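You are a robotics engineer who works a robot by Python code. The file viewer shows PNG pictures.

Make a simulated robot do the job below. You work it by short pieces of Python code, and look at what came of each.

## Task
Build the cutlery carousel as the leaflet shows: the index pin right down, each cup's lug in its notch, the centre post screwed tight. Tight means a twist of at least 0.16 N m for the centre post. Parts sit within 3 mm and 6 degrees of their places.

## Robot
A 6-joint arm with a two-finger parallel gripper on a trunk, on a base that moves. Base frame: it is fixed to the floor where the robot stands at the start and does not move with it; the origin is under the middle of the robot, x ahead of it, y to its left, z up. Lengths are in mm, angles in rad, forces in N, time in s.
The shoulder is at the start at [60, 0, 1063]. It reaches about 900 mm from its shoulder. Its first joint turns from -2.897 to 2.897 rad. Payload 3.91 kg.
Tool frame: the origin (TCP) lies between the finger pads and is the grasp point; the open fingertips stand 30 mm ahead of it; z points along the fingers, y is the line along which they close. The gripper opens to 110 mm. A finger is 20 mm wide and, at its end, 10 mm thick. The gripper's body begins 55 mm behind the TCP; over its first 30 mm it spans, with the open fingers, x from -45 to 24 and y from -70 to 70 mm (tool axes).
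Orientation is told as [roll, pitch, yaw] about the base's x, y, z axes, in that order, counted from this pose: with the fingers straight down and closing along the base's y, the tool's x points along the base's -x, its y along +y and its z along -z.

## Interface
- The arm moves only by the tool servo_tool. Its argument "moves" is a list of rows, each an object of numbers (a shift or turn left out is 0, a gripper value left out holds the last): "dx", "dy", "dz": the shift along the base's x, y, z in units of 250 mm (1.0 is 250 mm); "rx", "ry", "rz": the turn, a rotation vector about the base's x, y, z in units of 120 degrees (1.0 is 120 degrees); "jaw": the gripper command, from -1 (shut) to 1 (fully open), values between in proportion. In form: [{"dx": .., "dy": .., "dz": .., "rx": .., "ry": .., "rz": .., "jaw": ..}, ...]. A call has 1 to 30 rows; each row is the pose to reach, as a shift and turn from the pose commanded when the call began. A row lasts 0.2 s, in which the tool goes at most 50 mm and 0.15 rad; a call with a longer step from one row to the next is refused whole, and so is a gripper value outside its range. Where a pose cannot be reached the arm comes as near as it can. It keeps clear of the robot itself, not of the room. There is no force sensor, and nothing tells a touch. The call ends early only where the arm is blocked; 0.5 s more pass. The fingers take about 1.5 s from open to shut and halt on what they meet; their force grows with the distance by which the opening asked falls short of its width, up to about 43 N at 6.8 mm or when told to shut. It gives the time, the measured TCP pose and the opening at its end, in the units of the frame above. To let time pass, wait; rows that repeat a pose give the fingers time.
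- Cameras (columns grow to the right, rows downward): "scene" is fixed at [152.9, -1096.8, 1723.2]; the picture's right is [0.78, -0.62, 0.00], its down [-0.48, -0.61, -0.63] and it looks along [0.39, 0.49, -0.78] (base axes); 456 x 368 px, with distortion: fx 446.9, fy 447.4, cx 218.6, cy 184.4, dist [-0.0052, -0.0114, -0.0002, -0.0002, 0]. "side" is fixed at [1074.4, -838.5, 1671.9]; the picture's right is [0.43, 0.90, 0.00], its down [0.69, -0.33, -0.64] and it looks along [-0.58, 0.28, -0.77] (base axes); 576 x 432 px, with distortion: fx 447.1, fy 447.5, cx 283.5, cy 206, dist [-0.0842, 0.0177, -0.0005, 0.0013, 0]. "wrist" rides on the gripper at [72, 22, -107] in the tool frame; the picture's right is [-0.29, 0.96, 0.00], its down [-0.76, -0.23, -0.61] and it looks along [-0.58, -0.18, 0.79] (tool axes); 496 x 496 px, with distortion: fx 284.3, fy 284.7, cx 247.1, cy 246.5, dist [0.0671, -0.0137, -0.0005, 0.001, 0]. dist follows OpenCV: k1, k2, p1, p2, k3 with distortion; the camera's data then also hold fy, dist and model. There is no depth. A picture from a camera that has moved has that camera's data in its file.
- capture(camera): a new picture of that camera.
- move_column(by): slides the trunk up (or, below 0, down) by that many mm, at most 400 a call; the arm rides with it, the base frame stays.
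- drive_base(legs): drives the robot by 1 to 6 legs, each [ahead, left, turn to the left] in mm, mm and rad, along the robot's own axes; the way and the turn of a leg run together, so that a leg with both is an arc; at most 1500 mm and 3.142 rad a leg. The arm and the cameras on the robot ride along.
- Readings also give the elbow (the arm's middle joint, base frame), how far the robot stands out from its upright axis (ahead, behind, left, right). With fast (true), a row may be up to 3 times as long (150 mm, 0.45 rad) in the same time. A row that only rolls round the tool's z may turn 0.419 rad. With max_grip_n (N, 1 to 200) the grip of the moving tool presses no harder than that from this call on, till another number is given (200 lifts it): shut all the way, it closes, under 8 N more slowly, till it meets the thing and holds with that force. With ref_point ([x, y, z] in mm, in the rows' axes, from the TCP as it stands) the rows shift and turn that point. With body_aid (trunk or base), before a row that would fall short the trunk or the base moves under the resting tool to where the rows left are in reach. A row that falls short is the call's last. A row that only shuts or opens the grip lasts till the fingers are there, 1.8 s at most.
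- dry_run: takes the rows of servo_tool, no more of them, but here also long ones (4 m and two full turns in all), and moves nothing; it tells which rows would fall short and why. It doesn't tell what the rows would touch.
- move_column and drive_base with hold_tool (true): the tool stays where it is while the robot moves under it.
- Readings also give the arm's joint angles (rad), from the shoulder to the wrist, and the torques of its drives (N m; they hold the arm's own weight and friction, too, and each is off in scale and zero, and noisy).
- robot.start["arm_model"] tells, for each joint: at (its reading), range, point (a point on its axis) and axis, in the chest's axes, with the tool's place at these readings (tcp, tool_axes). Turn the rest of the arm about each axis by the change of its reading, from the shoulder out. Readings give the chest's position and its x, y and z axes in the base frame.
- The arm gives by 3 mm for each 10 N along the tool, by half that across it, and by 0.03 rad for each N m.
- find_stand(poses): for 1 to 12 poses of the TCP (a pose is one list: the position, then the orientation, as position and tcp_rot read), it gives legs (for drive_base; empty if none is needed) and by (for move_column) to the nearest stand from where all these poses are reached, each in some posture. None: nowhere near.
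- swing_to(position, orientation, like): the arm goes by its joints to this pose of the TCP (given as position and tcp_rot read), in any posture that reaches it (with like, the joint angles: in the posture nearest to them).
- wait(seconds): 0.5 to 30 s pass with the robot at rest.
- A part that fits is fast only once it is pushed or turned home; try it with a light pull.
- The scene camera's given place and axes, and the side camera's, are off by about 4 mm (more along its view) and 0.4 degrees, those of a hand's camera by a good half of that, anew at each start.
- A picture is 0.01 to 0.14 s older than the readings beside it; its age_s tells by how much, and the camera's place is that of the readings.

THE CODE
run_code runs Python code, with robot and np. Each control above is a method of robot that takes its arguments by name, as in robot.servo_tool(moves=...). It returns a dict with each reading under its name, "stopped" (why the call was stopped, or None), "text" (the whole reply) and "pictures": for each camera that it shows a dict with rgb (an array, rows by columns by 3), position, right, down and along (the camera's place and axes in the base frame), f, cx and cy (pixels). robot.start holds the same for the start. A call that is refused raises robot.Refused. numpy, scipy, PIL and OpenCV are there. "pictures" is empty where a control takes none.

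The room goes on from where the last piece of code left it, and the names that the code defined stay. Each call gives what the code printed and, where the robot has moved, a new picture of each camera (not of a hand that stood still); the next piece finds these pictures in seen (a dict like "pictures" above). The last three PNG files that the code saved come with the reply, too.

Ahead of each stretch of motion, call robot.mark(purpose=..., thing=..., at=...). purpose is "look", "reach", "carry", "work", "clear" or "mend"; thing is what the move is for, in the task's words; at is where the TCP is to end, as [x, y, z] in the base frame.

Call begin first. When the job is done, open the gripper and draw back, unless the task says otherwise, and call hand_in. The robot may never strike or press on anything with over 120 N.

Request:
begin()

```text
The code runs in /workdir/runs/start0.
clock: 0.0
position: [164.8, -392.6, 1037.1]
tcp_rot: [0.001, -0.001, 0.0]
opening: 110.0
joint angles: [1.311, 0.4, 0.0, 1.602, 0.0, 1.14, -1.311]
joint torques: [0.06, -12.08, 0.73, -3.73, -0.02, 0.07, -0.09]
elbow: [91.3, -112.2, 1409.3]
trunk travel left (down, up): [-503.0, 87.0]
robot x, y, heading: [2.1, 0.6, -0.003]
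stands out: [296.0, 296.0, 296.0, 463.0]
chest position: [0.1, -0.5, 1062.6]
chest axes: [[1.0, 0.0, 0.0001], [0.0, 1.0, 0.0004], [-0.0001, -0.0004, 1.0]]
at 0 s; pictures: scene, wrist, side
```

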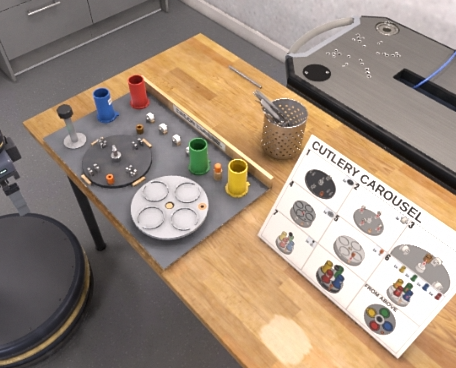

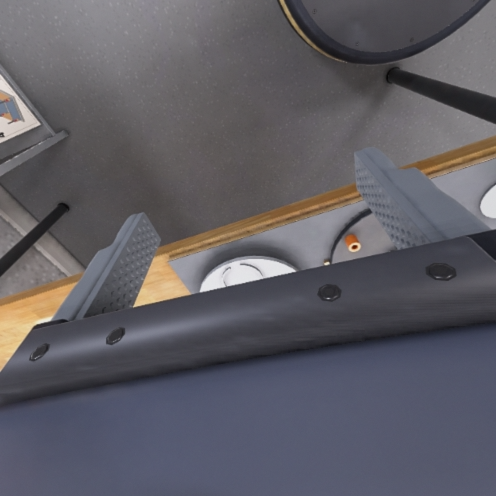

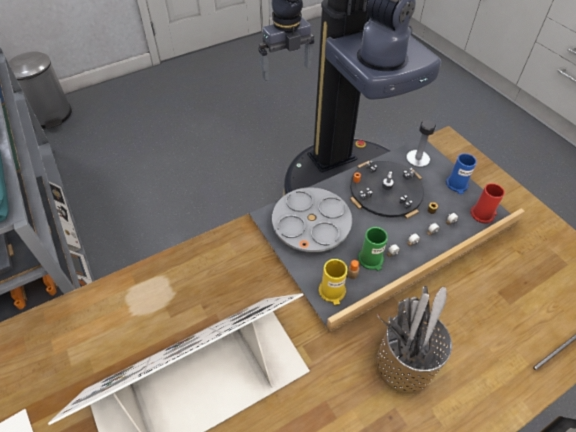

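```python
import cv2, numpy as np
from PIL import Image
S=robot.start
print(S.keys())
print(S['text'])
print(S['arm_model'])
for k,v in S['pictures'].items():
    print(k,{a:b for a,b in v.items() if a!='rgb'})
def crop(rgb,x0,y0,x1,y1,s,name):
    im=Image.fromarray(rgb).crop((x0,y0,x1,y1)).resize((int((x1-x0)*s),int((y1-y0)*s)),Image.BICUBIC)
    im.save(name); return im
sc=S['pictures']['scene']['rgb']; sd=S['pictures']['side']['rgb']
crop(sc,250,125,456,368,5,'a.png')
crop(sc,20,60,280,280,5,'b.png')
crop(sd,240,100,540,350,4,'c.png')
```

```text
dict_keys(['stopped', 'text', 'clock', 'position', 'tcp_rot', 'opening', 'joint angles', 'joint torques', 'elbow', 'trunk travel left (down, up)', 'robot x, y, heading', 'stands out', 'chest position', 'chest axes', 'pictures', 'arm_model'])
clock: 0.0
position: [164.8, -392.6, 1037.1]
tcp_rot: [0.001, -0.001, 0.0]
opening: 110.0
joint angles: [1.311, 0.4, 0.0, 1.602, 0.0, 1.14, -1.311]
joint torques: [0.06, -12.08, 0.73, -3.73, -0.02, 0.07, -0.09]
elbow: [91.3, -112.2, 1409.3]
trunk travel left (down, up): [-503.0, 87.0]
robot x, y, heading: [2.1, 0.6, -0.003]
stands out: [296.0, 296.0, 296.0, 463.0]
chest position: [0.1, -0.5, 1062.6]
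chest axes: [[1.0, 0.0, 0.0001], [0.0, 1.0, 0.0004], [-0.0001, -0.0004, 1.0]]
{'at': [1.31004, 0.39933, 0.0, 1.60221, 0.0, 1.14005, -1.31004], 'range': [[-2.86234, 2.86234], [-1.46608, 2.05949], [0.0, 0.0], [0.03491, 2.6529], [-2.86234, 2.86234], [-2.00713, 2.00713], [-3.00197, 3.00197]], 'point': [[60.1, 0.4, -165.5], [60.1, 0.4, 0.2], [71.0, -40.6, 100.8], [89.4, -109.5, 347.2], [111.4, -191.8, 275.1], [164.9, -392.4, 179.8], [164.9, -392.4, 109.8]], 'axis': [[-0.0001, -0.0004, -1.0], [0.9662, 0.2578, -0.0002], [0.0, 0.0, 0.0], [0.9662, 0.2578, -0.0002], [0.2342, -0.8781, -0.4172], [0.9662, 0.2578, -0.0002], [-0.0001, -0.0004, -1.0]], 'slides': [False, False, False, False, False, False, False], 'tcp': [164.9, -392.5, -25.2], 'tool_axes': [[-1.0, 0.0, 0.0001], [0.0, 1.0, -0.0004], [-0.0001, -0.0004, -1.0]]}
scene {'position': array([  152.9, -1096.8,  1723.2]), 'right': array([ 0.7828, -0.6223,  0.    ]), 'down': array([-0.483 , -0.6076, -0.6305]), 'along': array([ 0.3924,  0.4935, -0.7762]), 'f': 446.9, 'cx': 218.6, 'cy': 184.4, 'fy': 447.4, 'dist': array([-0.0052, -0.0114, -0.0002, -0.0002,  0.    ]), 'model': 'radial', 'age_s': 0.076}
wrist {'position': array([  93.2, -372.9, 1144.3]), 'right': array([2.898e-01, 9.571e-01, 9.000e-04]), 'down': array([ 0.7599, -0.2306,  0.6078]), 'along': array([ 0.5819, -0.1755, -0.7941]), 'f': 284.3, 'cx': 247.1, 'cy': 246.5, 'fy': 284.7, 'dist': array([ 0.0671, -0.0137, -0.0005,  0.001 ,  0.    ]), 'model': 'radial', 'age_s': 0.082}
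side {'position': array([1074.4, -838.5, 1671.9]), 'right': array([0.4317, 0.902 , 0.    ]), 'down': array([ 0.6902, -0.3304, -0.6438]), 'along': array([-0.5807,  0.2779, -0.7652]), 'f': 447.1, 'cx': 283.5, 'cy': 206.0, 'fy': 447.5, 'dist': array([-0.0842,  0.0177, -0.0005,  0.0013,  0.    ]), 'model': 'radial', 'age_s': 0.07}
at 0 s; pictures: a.png, b.png, c.png
```

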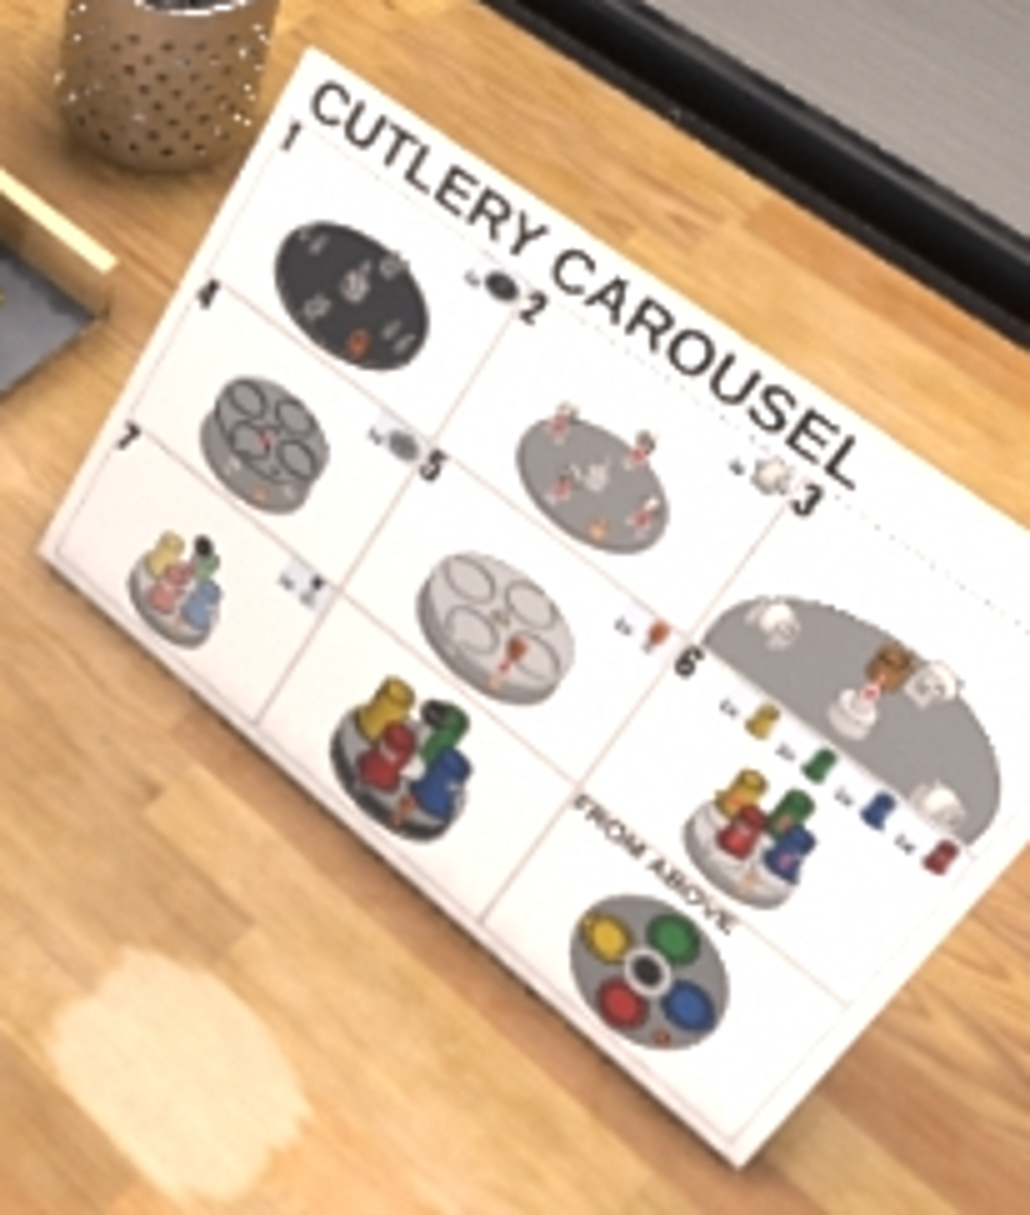

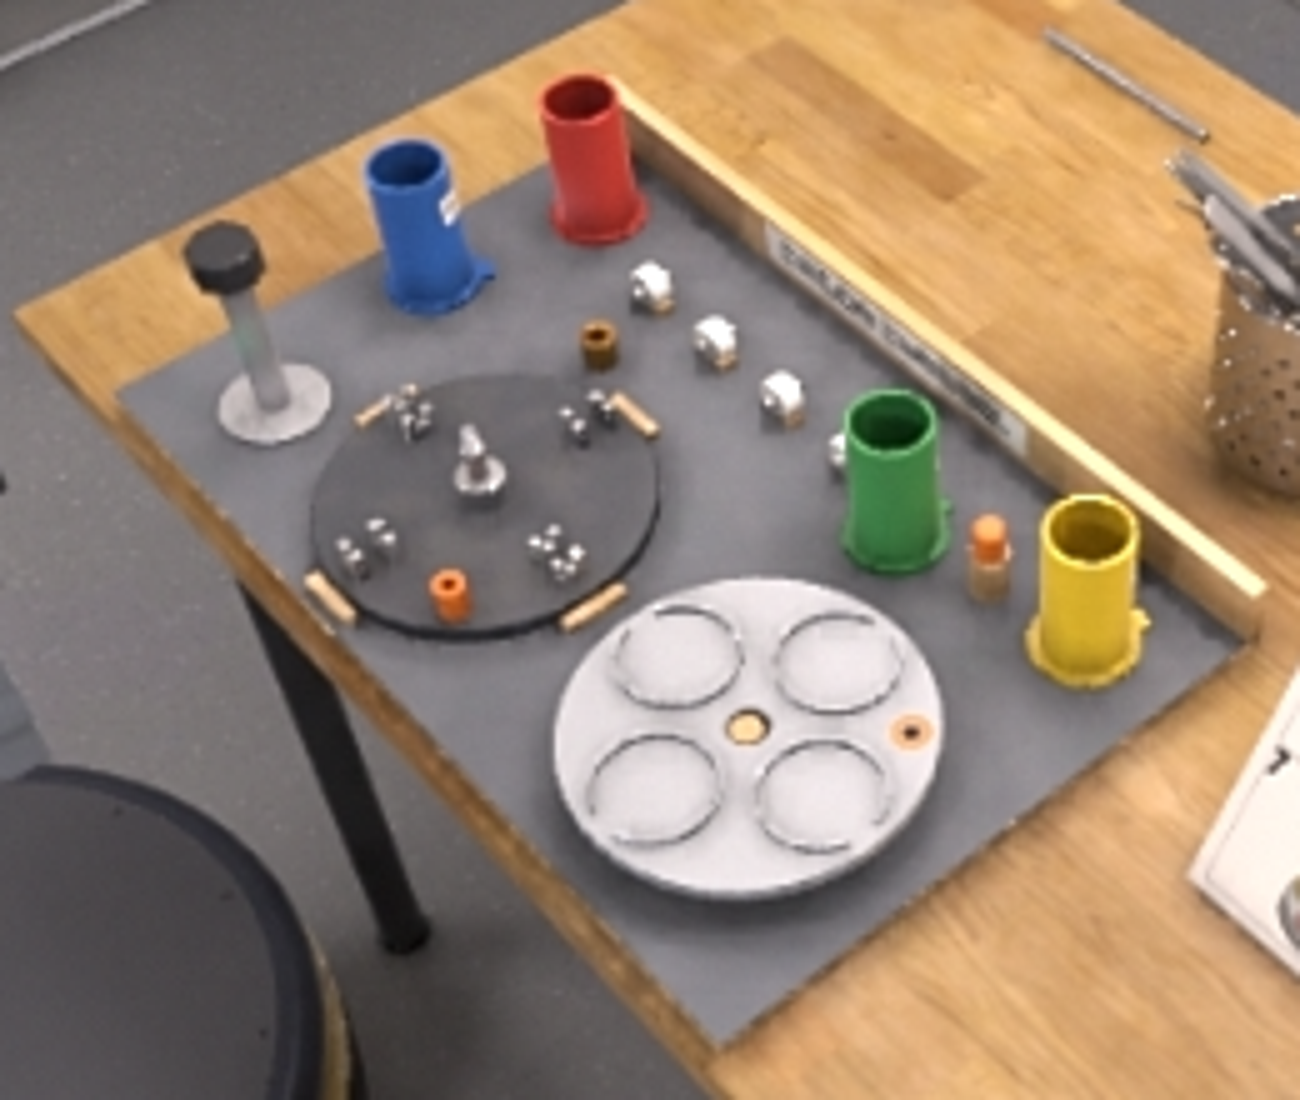

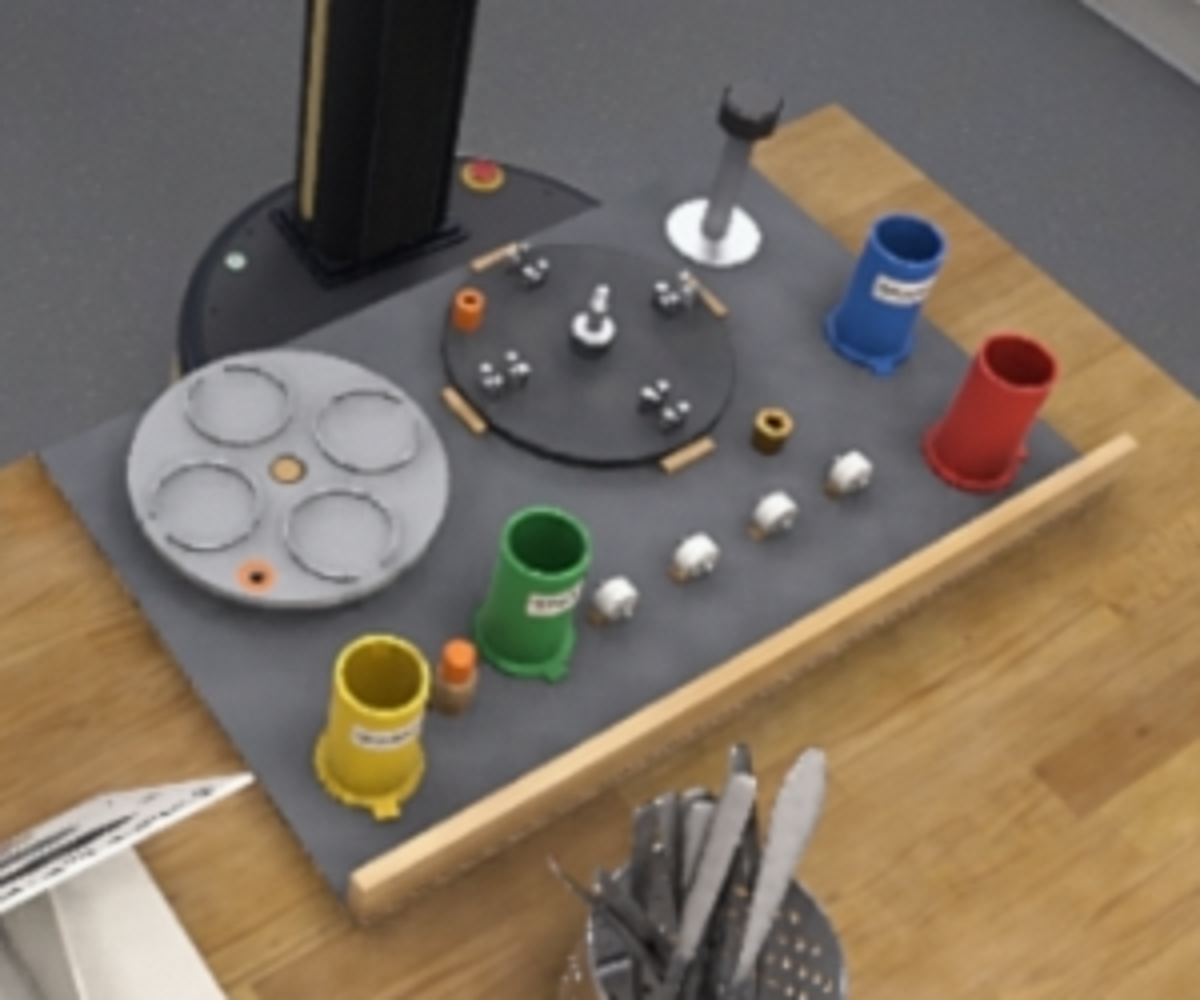

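```python
import time
def K(c): return np.array([[c['f'],0,c['cx']],[0,c['fy'],c['cy']],[0,0,1.]])
def Rc(c):
    R=np.array([c['right'],c['down'],c['along']],float)
    u,s,vt=np.linalg.svd(R); return u@vt
def proj(c,P):
    P=np.atleast_2d(np.array(P,float))
    X=(P-c['position'])@Rc(c).T
    uv,_=cv2.projectPoints(X,np.zeros(3),np.zeros(3),K(c),np.array(c['dist'],float))
    return uv.reshape(-1,2)
def ray(c,uv):
    p=cv2.undistortPointsIter(np.array(uv,float).reshape(-1,1,2),K(c),np.array(c['dist'],float),None,None,(3,50,1e-9)).reshape(-1,2)
    d=np.c_[p,np.ones(len(p))]@Rc(c)
    return d/np.linalg.norm(d,axis=1)[:,None]
def onz(c,uv,z):
    d=ray(c,uv); t=(z-c['position'][2])/d[:,2]
    return c['position']+d*t[:,None]
def tri(obs):
    A=np.zeros((3,3));b=np.zeros(3)
    ds=[]
    for c,uv in obs:
        d=ray(c,uv)[0]; M=np.eye(3)-np.outer(d,d); A+=M; b+=M@c['position']; ds.append(M)
    P=np.linalg.solve(A,b)
    return P,[round(float(np.linalg.norm(M@(P-c['position']))),1) for M,(c,uv) in zip(ds,obs)]
def avg(cam,n=8):
    ims=[]
    for i in range(n):
        p=robot.capture(camera=cam)['pictures'][cam]; ims.append(p['rgb'].astype(np.float32))
    p=dict(p); p['rgb']=np.clip(np.mean(ims,0),0,255).round().astype(np.uint8); p['sd']=float(np.std(ims,0).mean())
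    return p
SC=avg('scene',8); SD=avg('side',8)
print(SC['sd'],SD['sd'])
src=np.float32([[250+308/5,125+45/5],[250+737/5,125+1168/5],[250+37/5,125+550/5]])
# rectification: fourth corner from the edge lines
tl=np.array([311.3,133.8]); bl=np.array([257.2,234.6]); br=np.array([397.2,358.2])
def inter(p1,p2,p3,p4):
    l1=np.cross([*p1,1],[*p2,1]); l2=np.cross([*p3,1],[*p4,1]); x=np.cross(l1,l2); return x[:2]/x[2]
tr=inter(tl,[456,125+522/5],br,[456,125+843/5]); print(tr)
H=cv2.getPerspectiveTransform(np.float32([tl,tr,br,bl]),np.float32([[0,0],[1500,0],[1500,1100],[0,1100]]))
Image.fromarray(cv2.warpPerspective(SC['rgb'],H,(1500,1100),flags=cv2.INTER_LANCZOS4)).save('a.png')
crop(SC['rgb'],70,120,170,200,12,'b.png')
crop(SD['rgb'],340,150,440,225,12,'c.png')
```

```text
0.7721133232116699 0.6909886598587036
[492.49143972 253.50906453]
at 0 s; pictures: a.png, b.png, c.png
```

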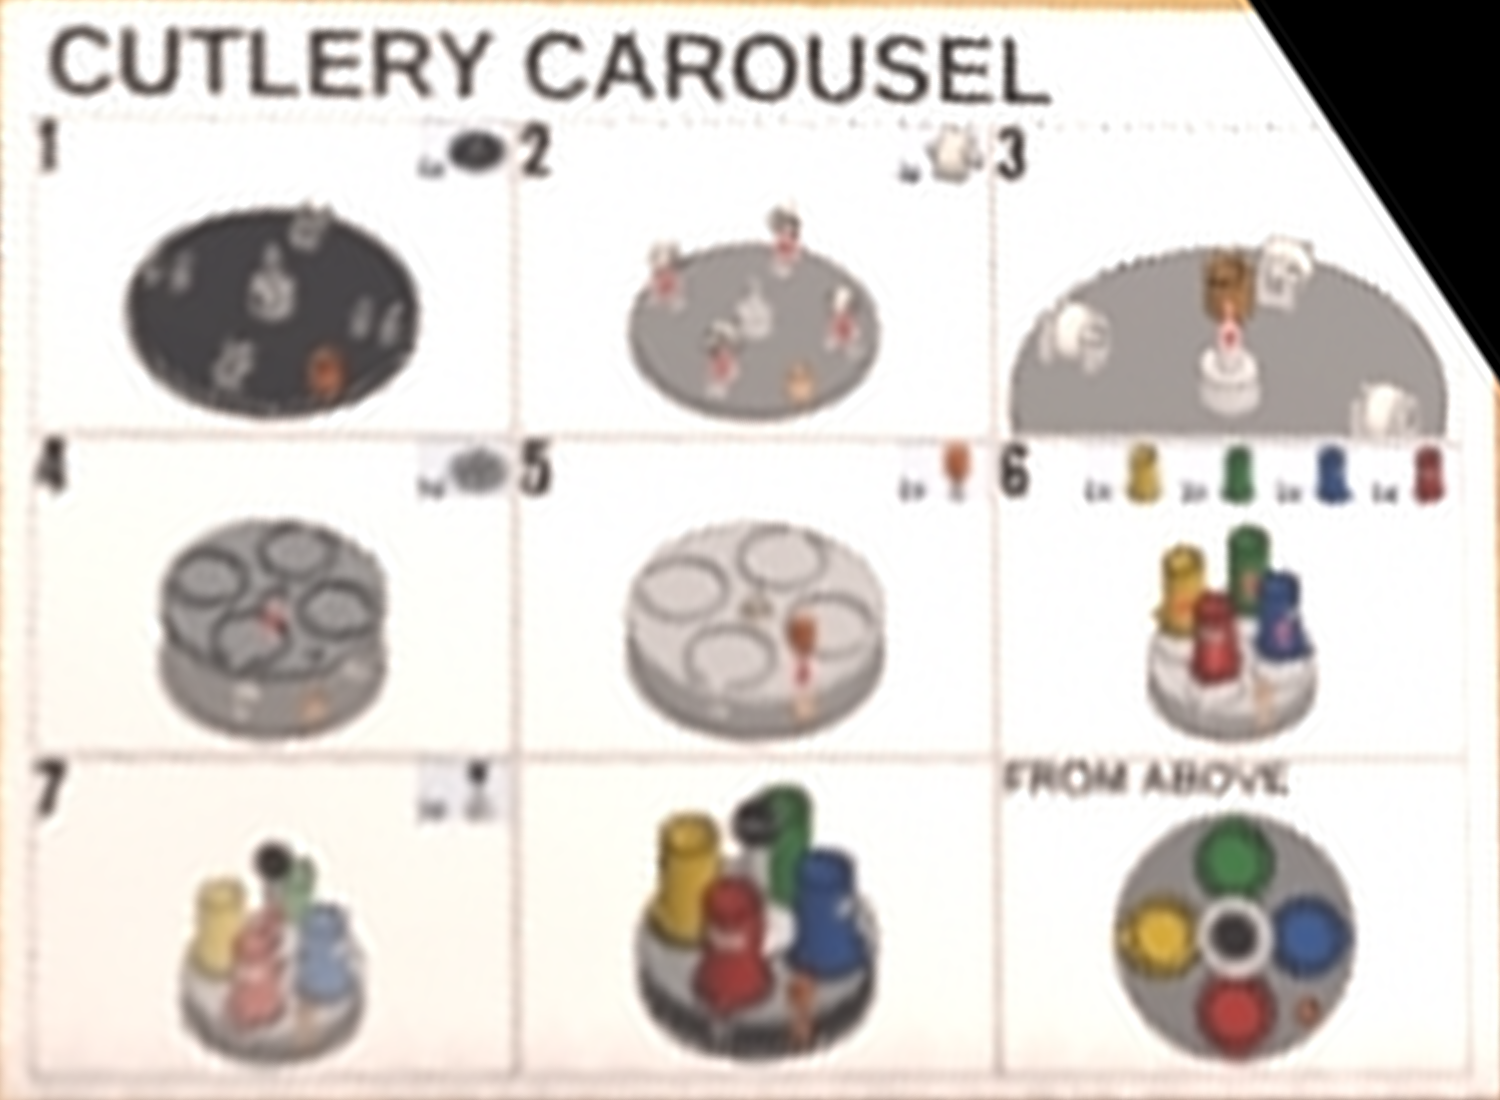

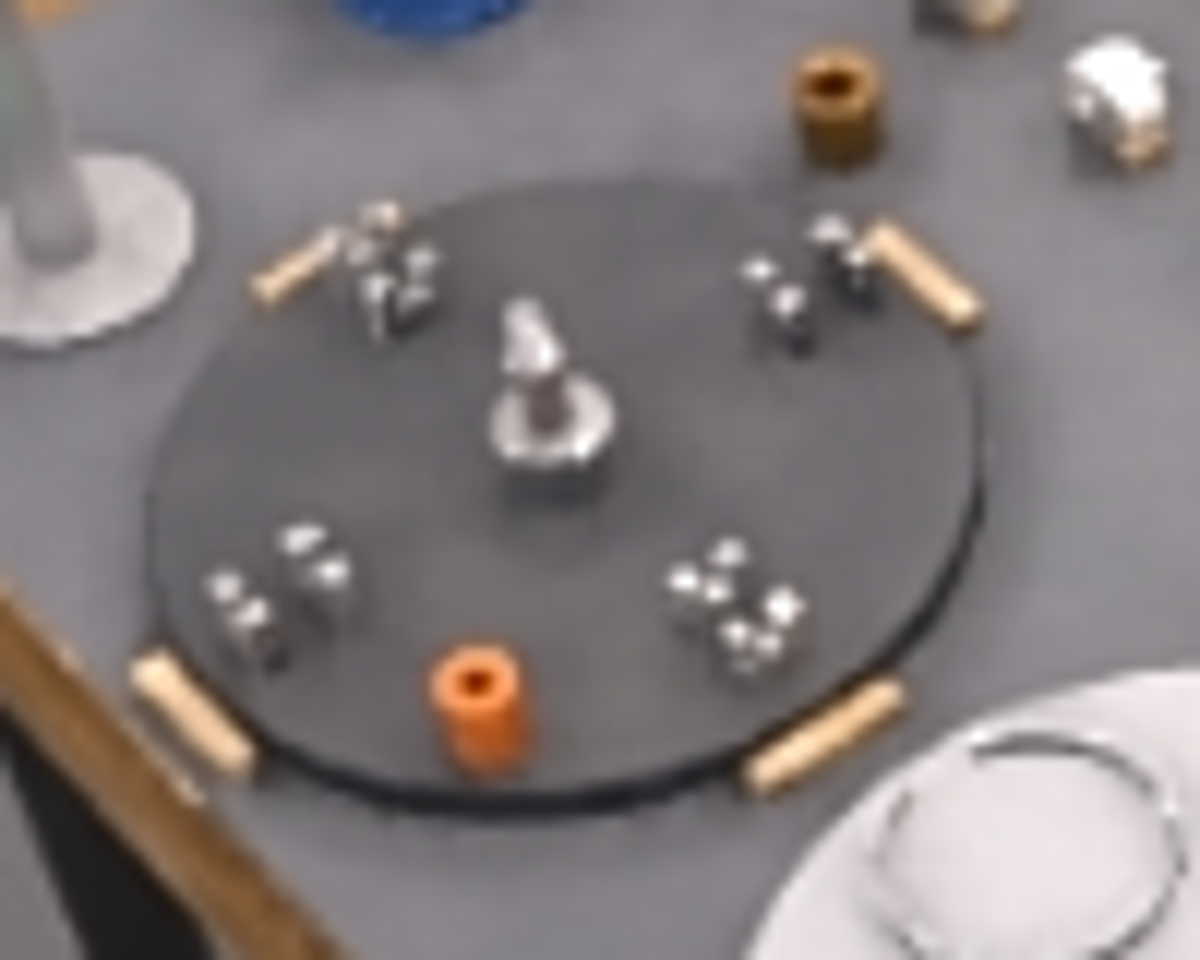

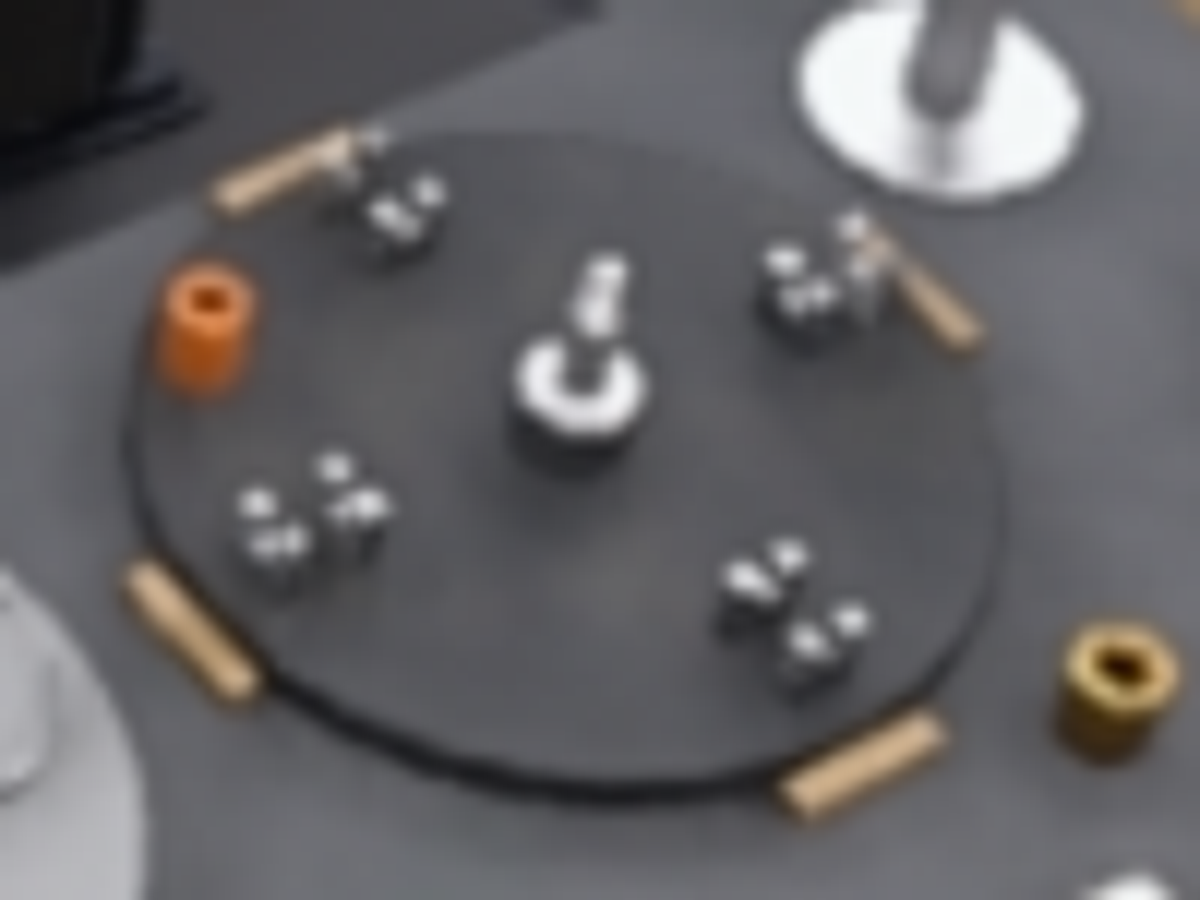

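```python
np.set_printoptions(precision=1,suppress=True,linewidth=150)
def u(X,Y,x0,y0,s): return [x0+X/s-0.5,y0+Y/s-0.5]
A=lambda X,Y:u(X,Y,70,120,12); B=lambda X,Y:u(X,Y,340,150,12)
A5=lambda X,Y:u(X,Y,20,60,5); B4=lambda X,Y:u(X,Y,240,100,4)
pts={'socket':(A(477,684),B(210,300)),'bush':(A(834,84),B(1121,667)),'spindle top':(A(524,310),B(606,268)),'collar':(A(552,420),B(581,385)),
'blockN':(A(193,712),B(287,168)),'blockR':(A(826,735),B(193,628)),'blockF':(A(922,272),B(862,760)),
'plate hole':(A5(747,727),B4(287,469)),'idx hole':(A5(911,733),B4(256,577)),'pin top':(A5(989,527),B4(459,653)),
'green':(A5(891,421),B4(546,540)),'yellow':(A5(1090,526),B4(382,672)),'blue':(A5(407,164),B4(908,239)),'red':(A5(581,97),B4(1018,361)),
'post':(A5(222,246),B4(753,103)),'postfoot':(A5(274,402),B4(714,231)),
'r1':(A5(651,284),B4(851,470)),'r2':(A5(715,338),B4(775,512)),'r3':(A5(782,393),B4(696,553)),
'matcorner':(A5(720,1046),B4(39,455)),'tablecorner':(A5(15,316),B4(836,104)),'rail':(A5(1258,590),B4(359,880)),'rail2':(A5(612,80),B4(1128,441)),
'ylug':(A5(1143,620),B4(387,806)),'blug':(A5(487,269),B4(882,366))}
P0={}
for k,(a,b) in pts.items():
    P,e=tri([(SC,a),(SD,b)]); P0[k]=P; print(k,P,e)
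crop(SC['rgb'],120,160,220,250,12,'a.png')
crop(SD['rgb'],265,180,365,260,12,'b.png')
crop(SD['rgb'],310,195,470,310,8,'c.png')
```

```text
socket [ 404.4 -301.7  804. ] [4.8, 4.8]
bush [ 575.5 -175.9  794.2] [5.3, 5.3]
spindle top [ 459.8 -239.7  838.3] [4.6, 4.6]
collar [ 459.9 -238.5  800.5] [4.8, 4.8]
blockN [ 355.9 -246.8  779. ] [4.9, 4.9]
blockR [ 467.  -341.   776.3] [5.1, 5.1]
blockF [ 563.6 -231.7  779.2] [5.2, 5.2]
plate hole [ 477.2 -479.2  801. ] [4.1, 4.1]
idx hole [ 541.1 -533.9  799.9] [4.3, 4.3]
pin top [ 649.4 -461.8  819.6] [4.4, 4.4]
green [ 630.3 -400.7  865.9] [5.4, 5.4]
yellow [ 665.  -525.6  865.7] [4.6, 4.6]
blue [531.2 -54.8 869.3] [5.2, 5.2]
red [645.4 -65.4 870.1] [5.5, 5.5]
post [403.1 -90.9 899.4] [4.3, 4.3]
postfoot [401.5 -89.2 778.1] [5.2, 5.2]
r1 [ 627.3 -153.4  790.4] [5.9, 5.9]
r2 [ 632.  -216.9  788.9] [5.4, 5.4]
r3 [ 636.3 -281.   789.5] [5.4, 5.4]
matcorner [ 371.7 -604.5  764.8] [3.9, 3.9]
tablecorner [313.6 100.6 761.7] [6.5, 6.5]
rail [ 741.1 -577.2  806.6] [5.1, 5.1]
rail2 [700.8   0.7 818.1] [6.3, 6.3]
ylug [ 697.4 -533.7  775.3] [7.2, 7.2]
blug [559.8 -67.3 780. ] [5.9, 5.9]
at 0 s; pictures: a.png, b.png, c.png
```

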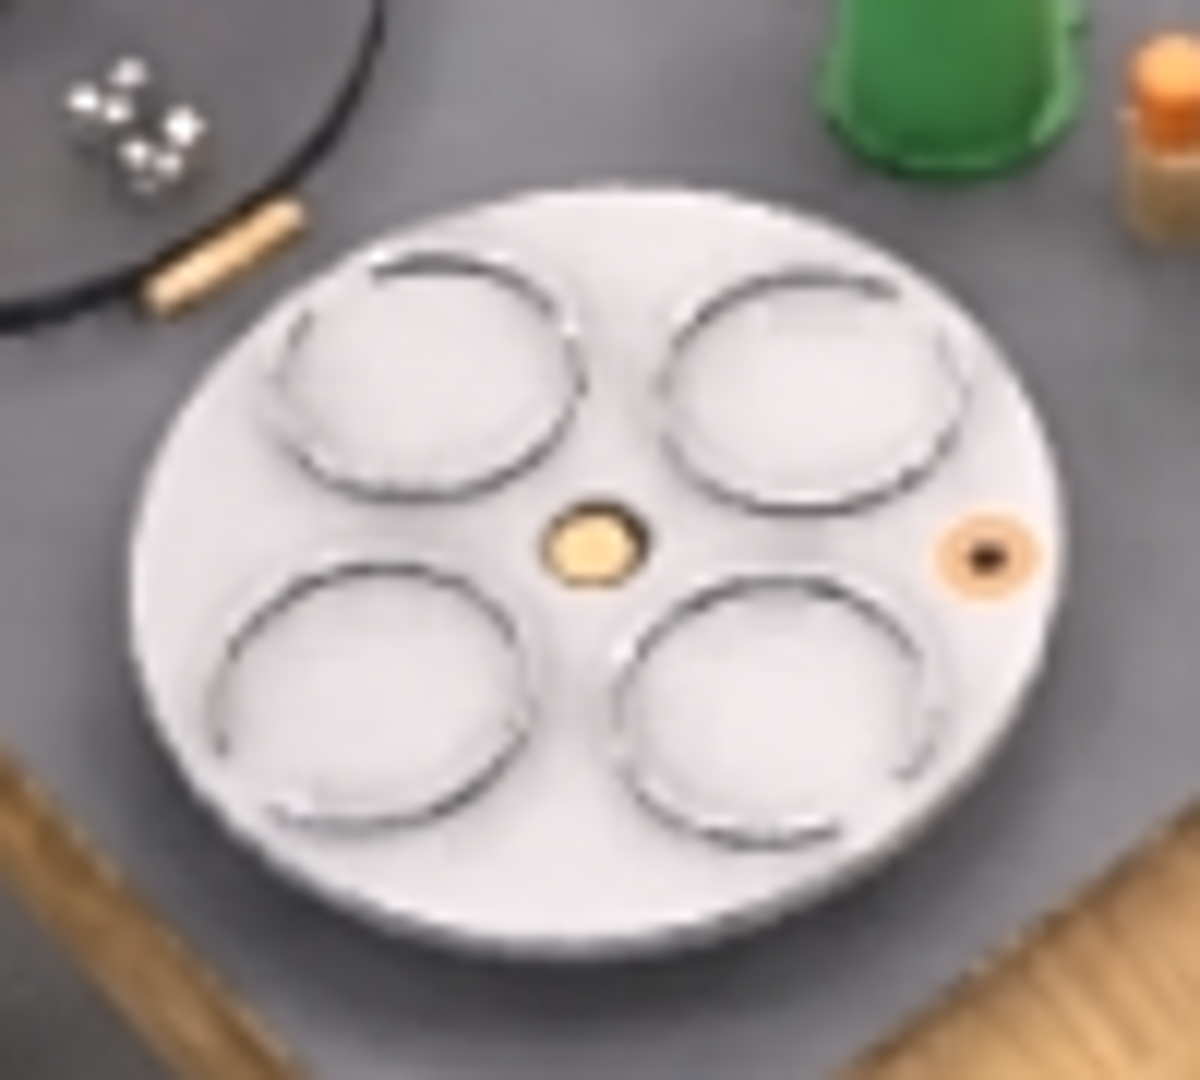

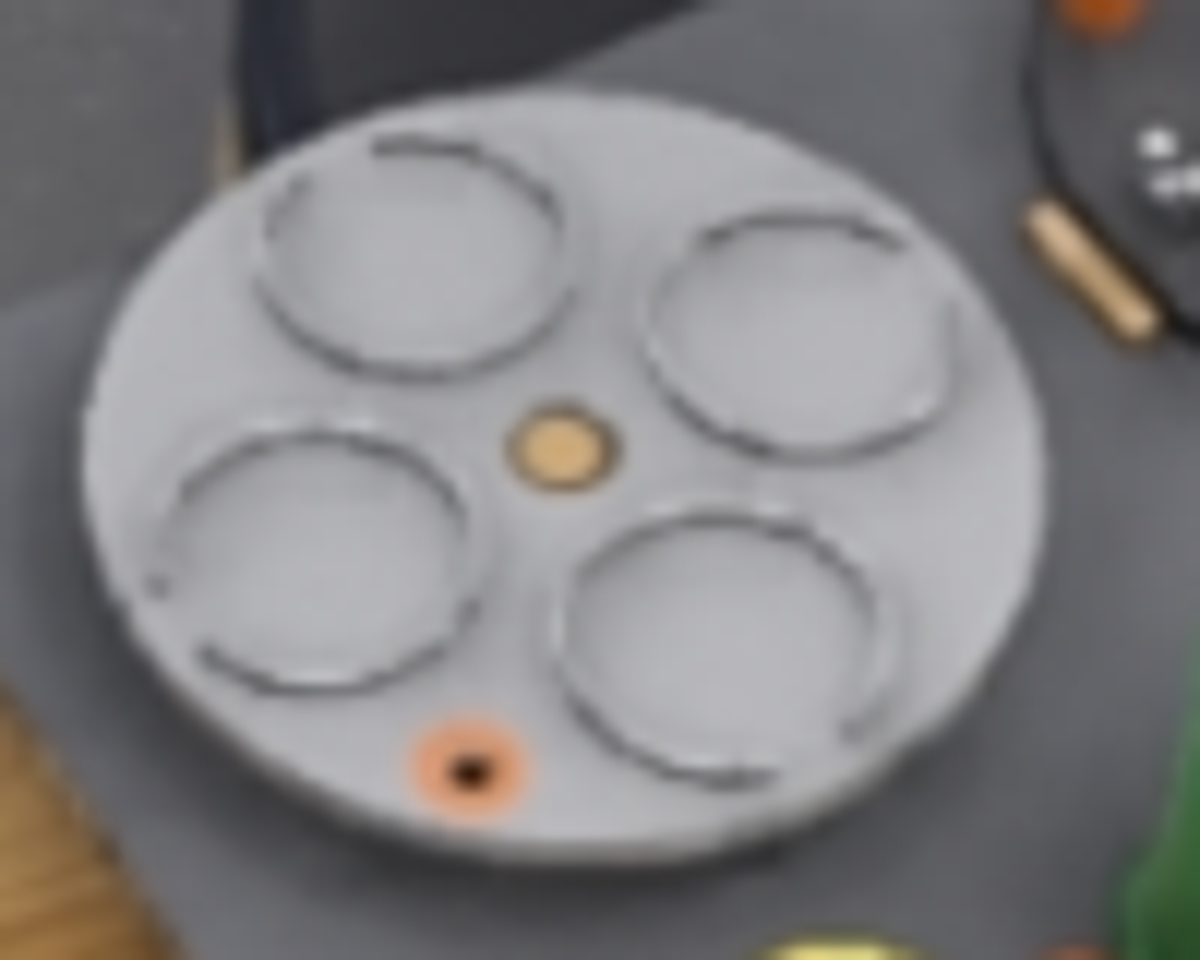

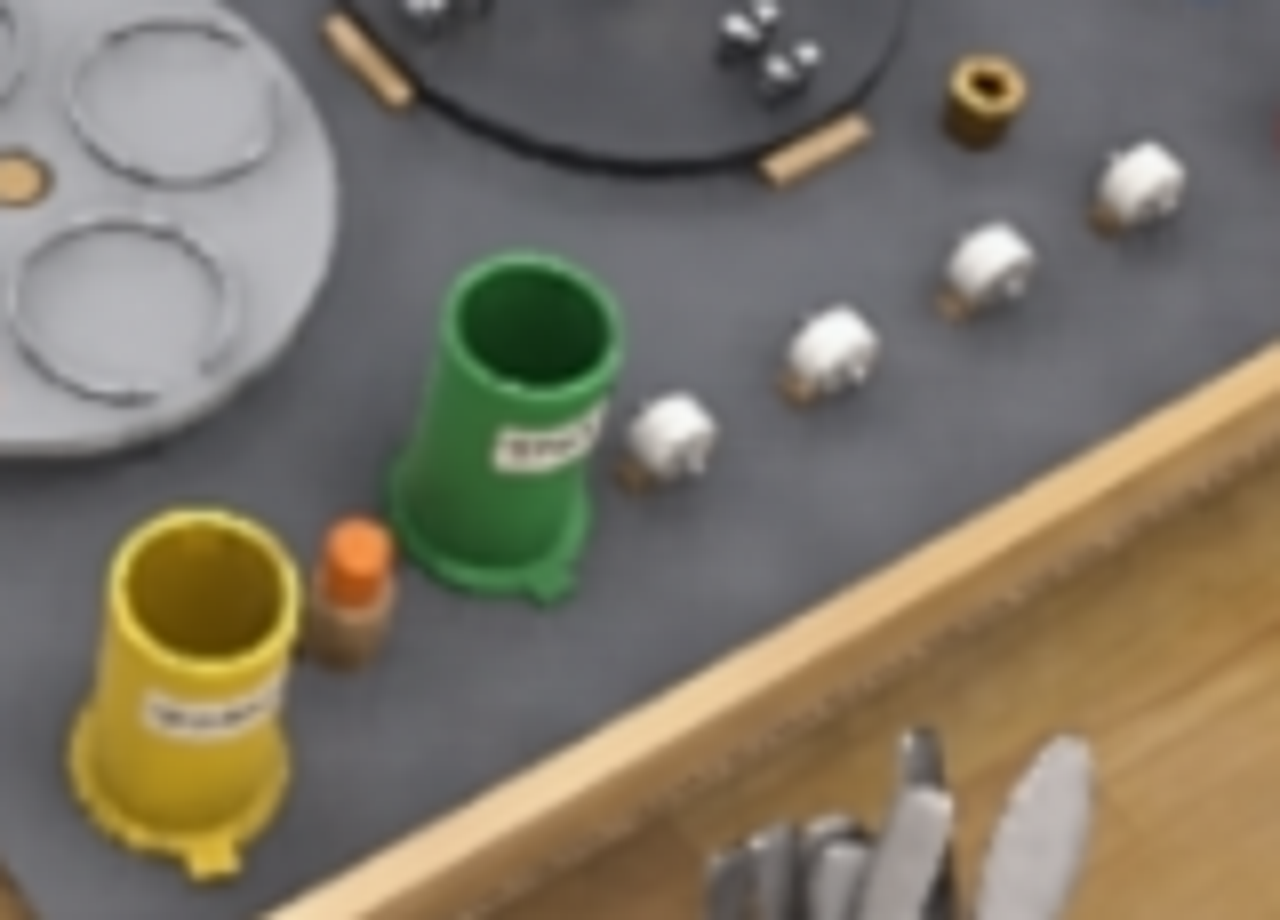

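```python
poses=[[665,-526,870,0,0,0],[645,-65,870,0,0,0],[641,-345,810,0,0,0],[388,-244,830,0,0,0],[477,-479,830,0,0,0],[403,-90,920,0,0,0],[665,-526,1000,0,0,0],[645,-65,1000,0,0,0],[460,-239,1050,0,0,0]]
try:
    r=robot.find_stand(poses=poses); print(r['text'])
except Exception as e: print(e)
print(onz(SC,[[100,247]],0), onz(SD,[[300,297],[55,418]],765))
print(tri([(SC,[311.3,133.8]),(SD,[303,294])]))
W0=S['pictures']['wrist']
print(onz(W0,[[393,75],[63,207]],0))
crop(W0['rgb'],0,100,496,350,3,'a.png')
crop(SD['rgb'],240,0,460,130,6,'b.png')
import inspect
print([m for m in dir(robot) if not m.startswith('_')])
```

```text
legs: [[150.0, -375.0, 0.0]]
by: 0.0
[[386.   46.7  -0. ]] [[  645.7  -591.9   765. ]
 [  681.1 -1145.7   765. ]]
(array([ 763.8, -657.9, 1017.1]), [4.4, 4.4])
[[  376.2    58.2     0. ]
 [  479.3 -1351.2     0. ]]
['Refused', 'start']
at 0 s; pictures: scene, wrist, side, a.png, b.png
```

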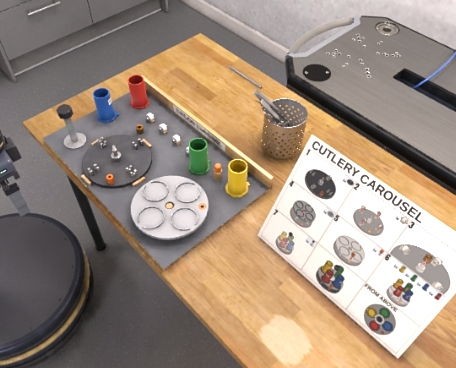

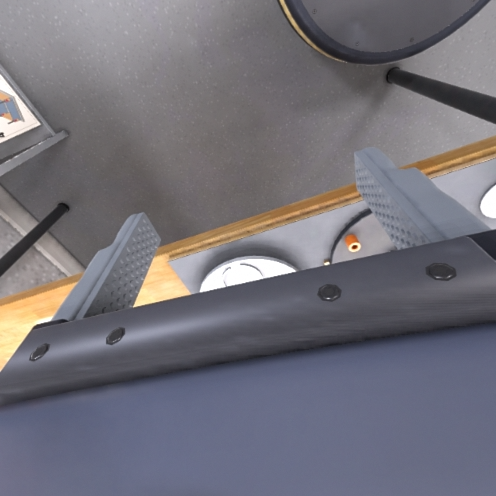

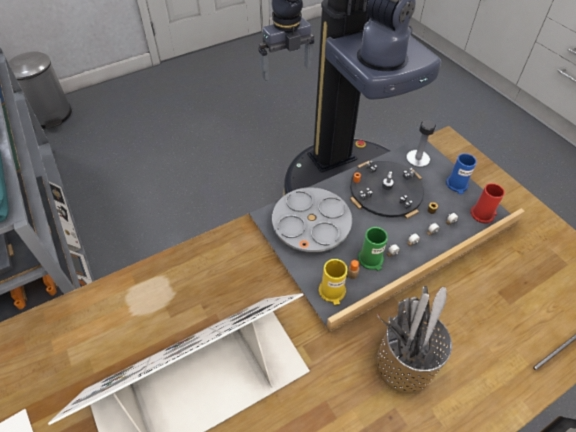

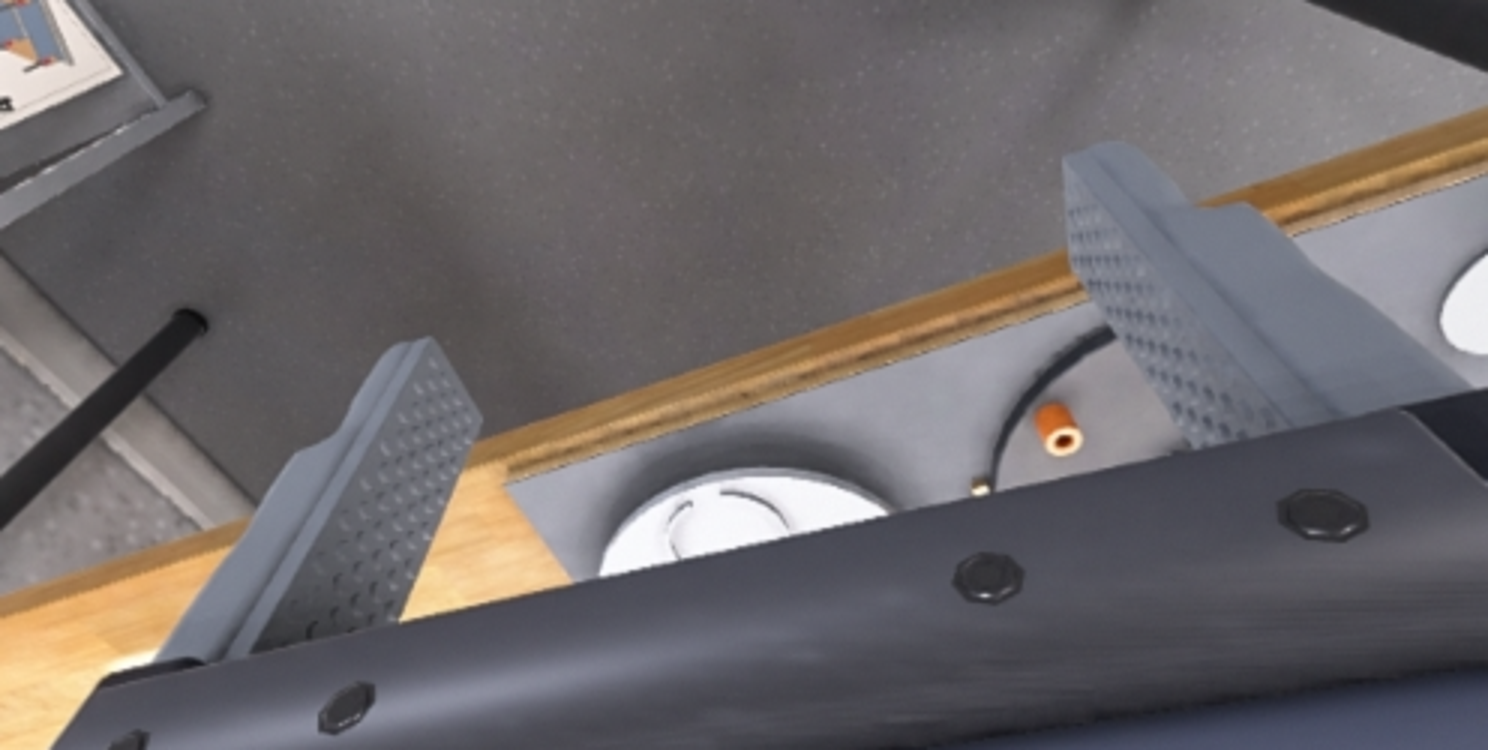

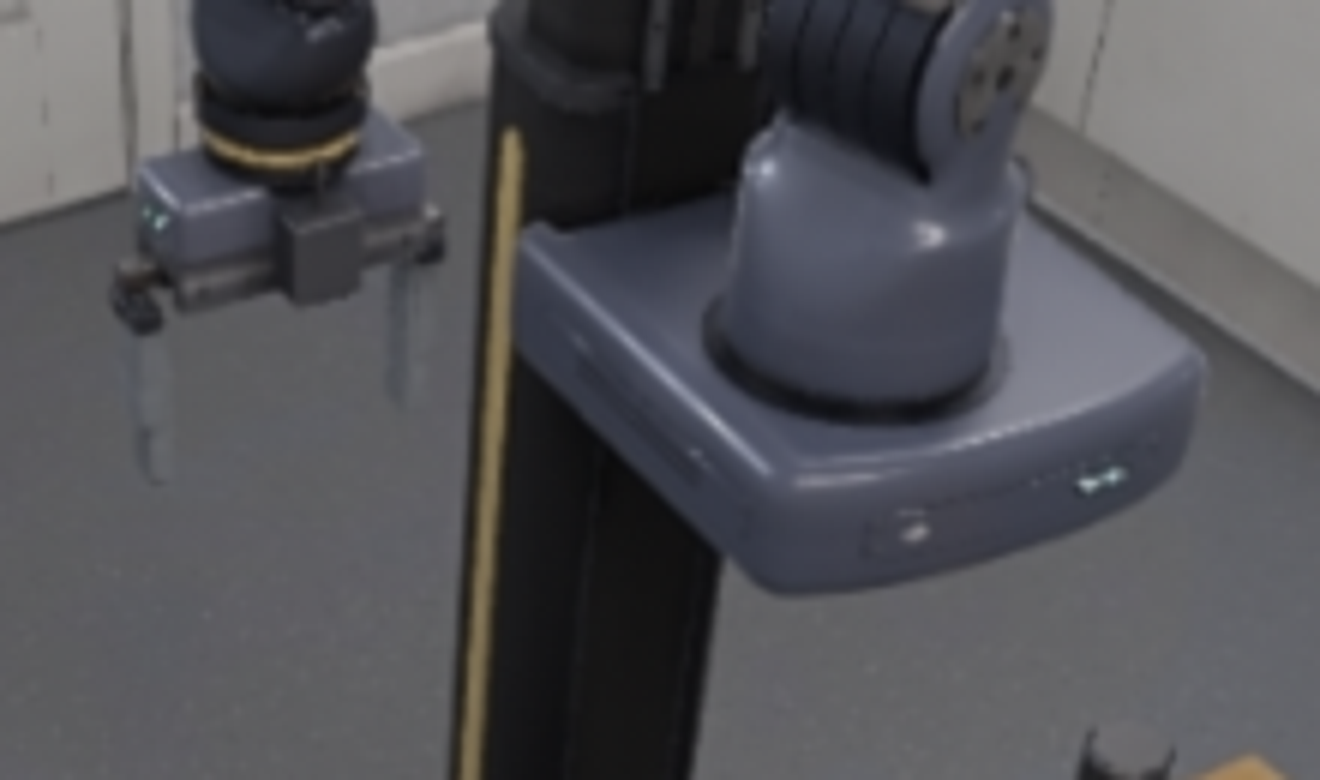

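```python
C6=lambda X,Y:u(X,Y,240,0,6)
print(onz(SD,[C6(1200,355),C6(780,478),C6(1000,450),C6(525,235)],897))
print(onz(SD,[C6(150,480),C6(400,405)],1007))
print(proj(SD,[[165,-392.6-60,1007],[165,-392.6+60,1007]]), C6(155,480),C6(403,405))
print(proj(W0,[[164.8-10,-392.6-55,1007.1],[164.8+10,-392.6-55,1007.1],[164.8-10,-392.6+55,1007.1],[164.8+10,-392.6+55,1007.1]]))
D3=lambda X,Y:u(X,Y,0,100,3)
print(D3(430,337),D3(483,420),D3(1063,157),D3(1070,262))
for k,uv in [('socket',D3(1064,441)),('matcorner',D3(506,485))]:
    print(k,proj(W0,P0[k]),uv, tri([(W0,uv),(SC,pts[k][0])]), tri([(W0,uv),(SD,pts[k][1])]))
crop(W0['rgb'],90,195,190,295,10,'a.png')
crop(W0['rgb'],335,135,455,255,9,'b.png')
```

```text
[[ 145.4  161.   897. ]
 [ 148.5 -108.7  897. ]
 [ 174.6    7.8  897. ]
 [-113.1 -108.3  897. ]]
[[ 165.5 -457.8 1007. ]
 [ 160.5 -334.5 1007. ]]
[[266.3  78.9]
 [307.6  67.7]] [265.3333333333333, 79.5] [306.6666666666667, 67.0]
[[149.6 211.3]
 [166.3 239.5]
 [354.6 153.1]
 [357.  189.8]]
[142.83333333333334, 211.83333333333331] [160.5, 239.5] [353.8333333333333, 151.83333333333334] [356.1666666666667, 186.83333333333331]
socket [[350.4 255.1]] [354.1666666666667, 246.5] (array([ 410. , -289.3,  781.1]), [0.9, 0.9]) (array([ 395.8, -292.7,  796.8]), [0.9, 0.9])
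matcorner [[167.1 266. ]] [168.16666666666666, 261.16666666666663] (array([ 372.8, -604.2,  753.2]), [2.2, 2.2]) (array([ 365.7, -599.9,  760.1]), [0.6, 0.6])
at 0 s; pictures: a.png, b.png
```

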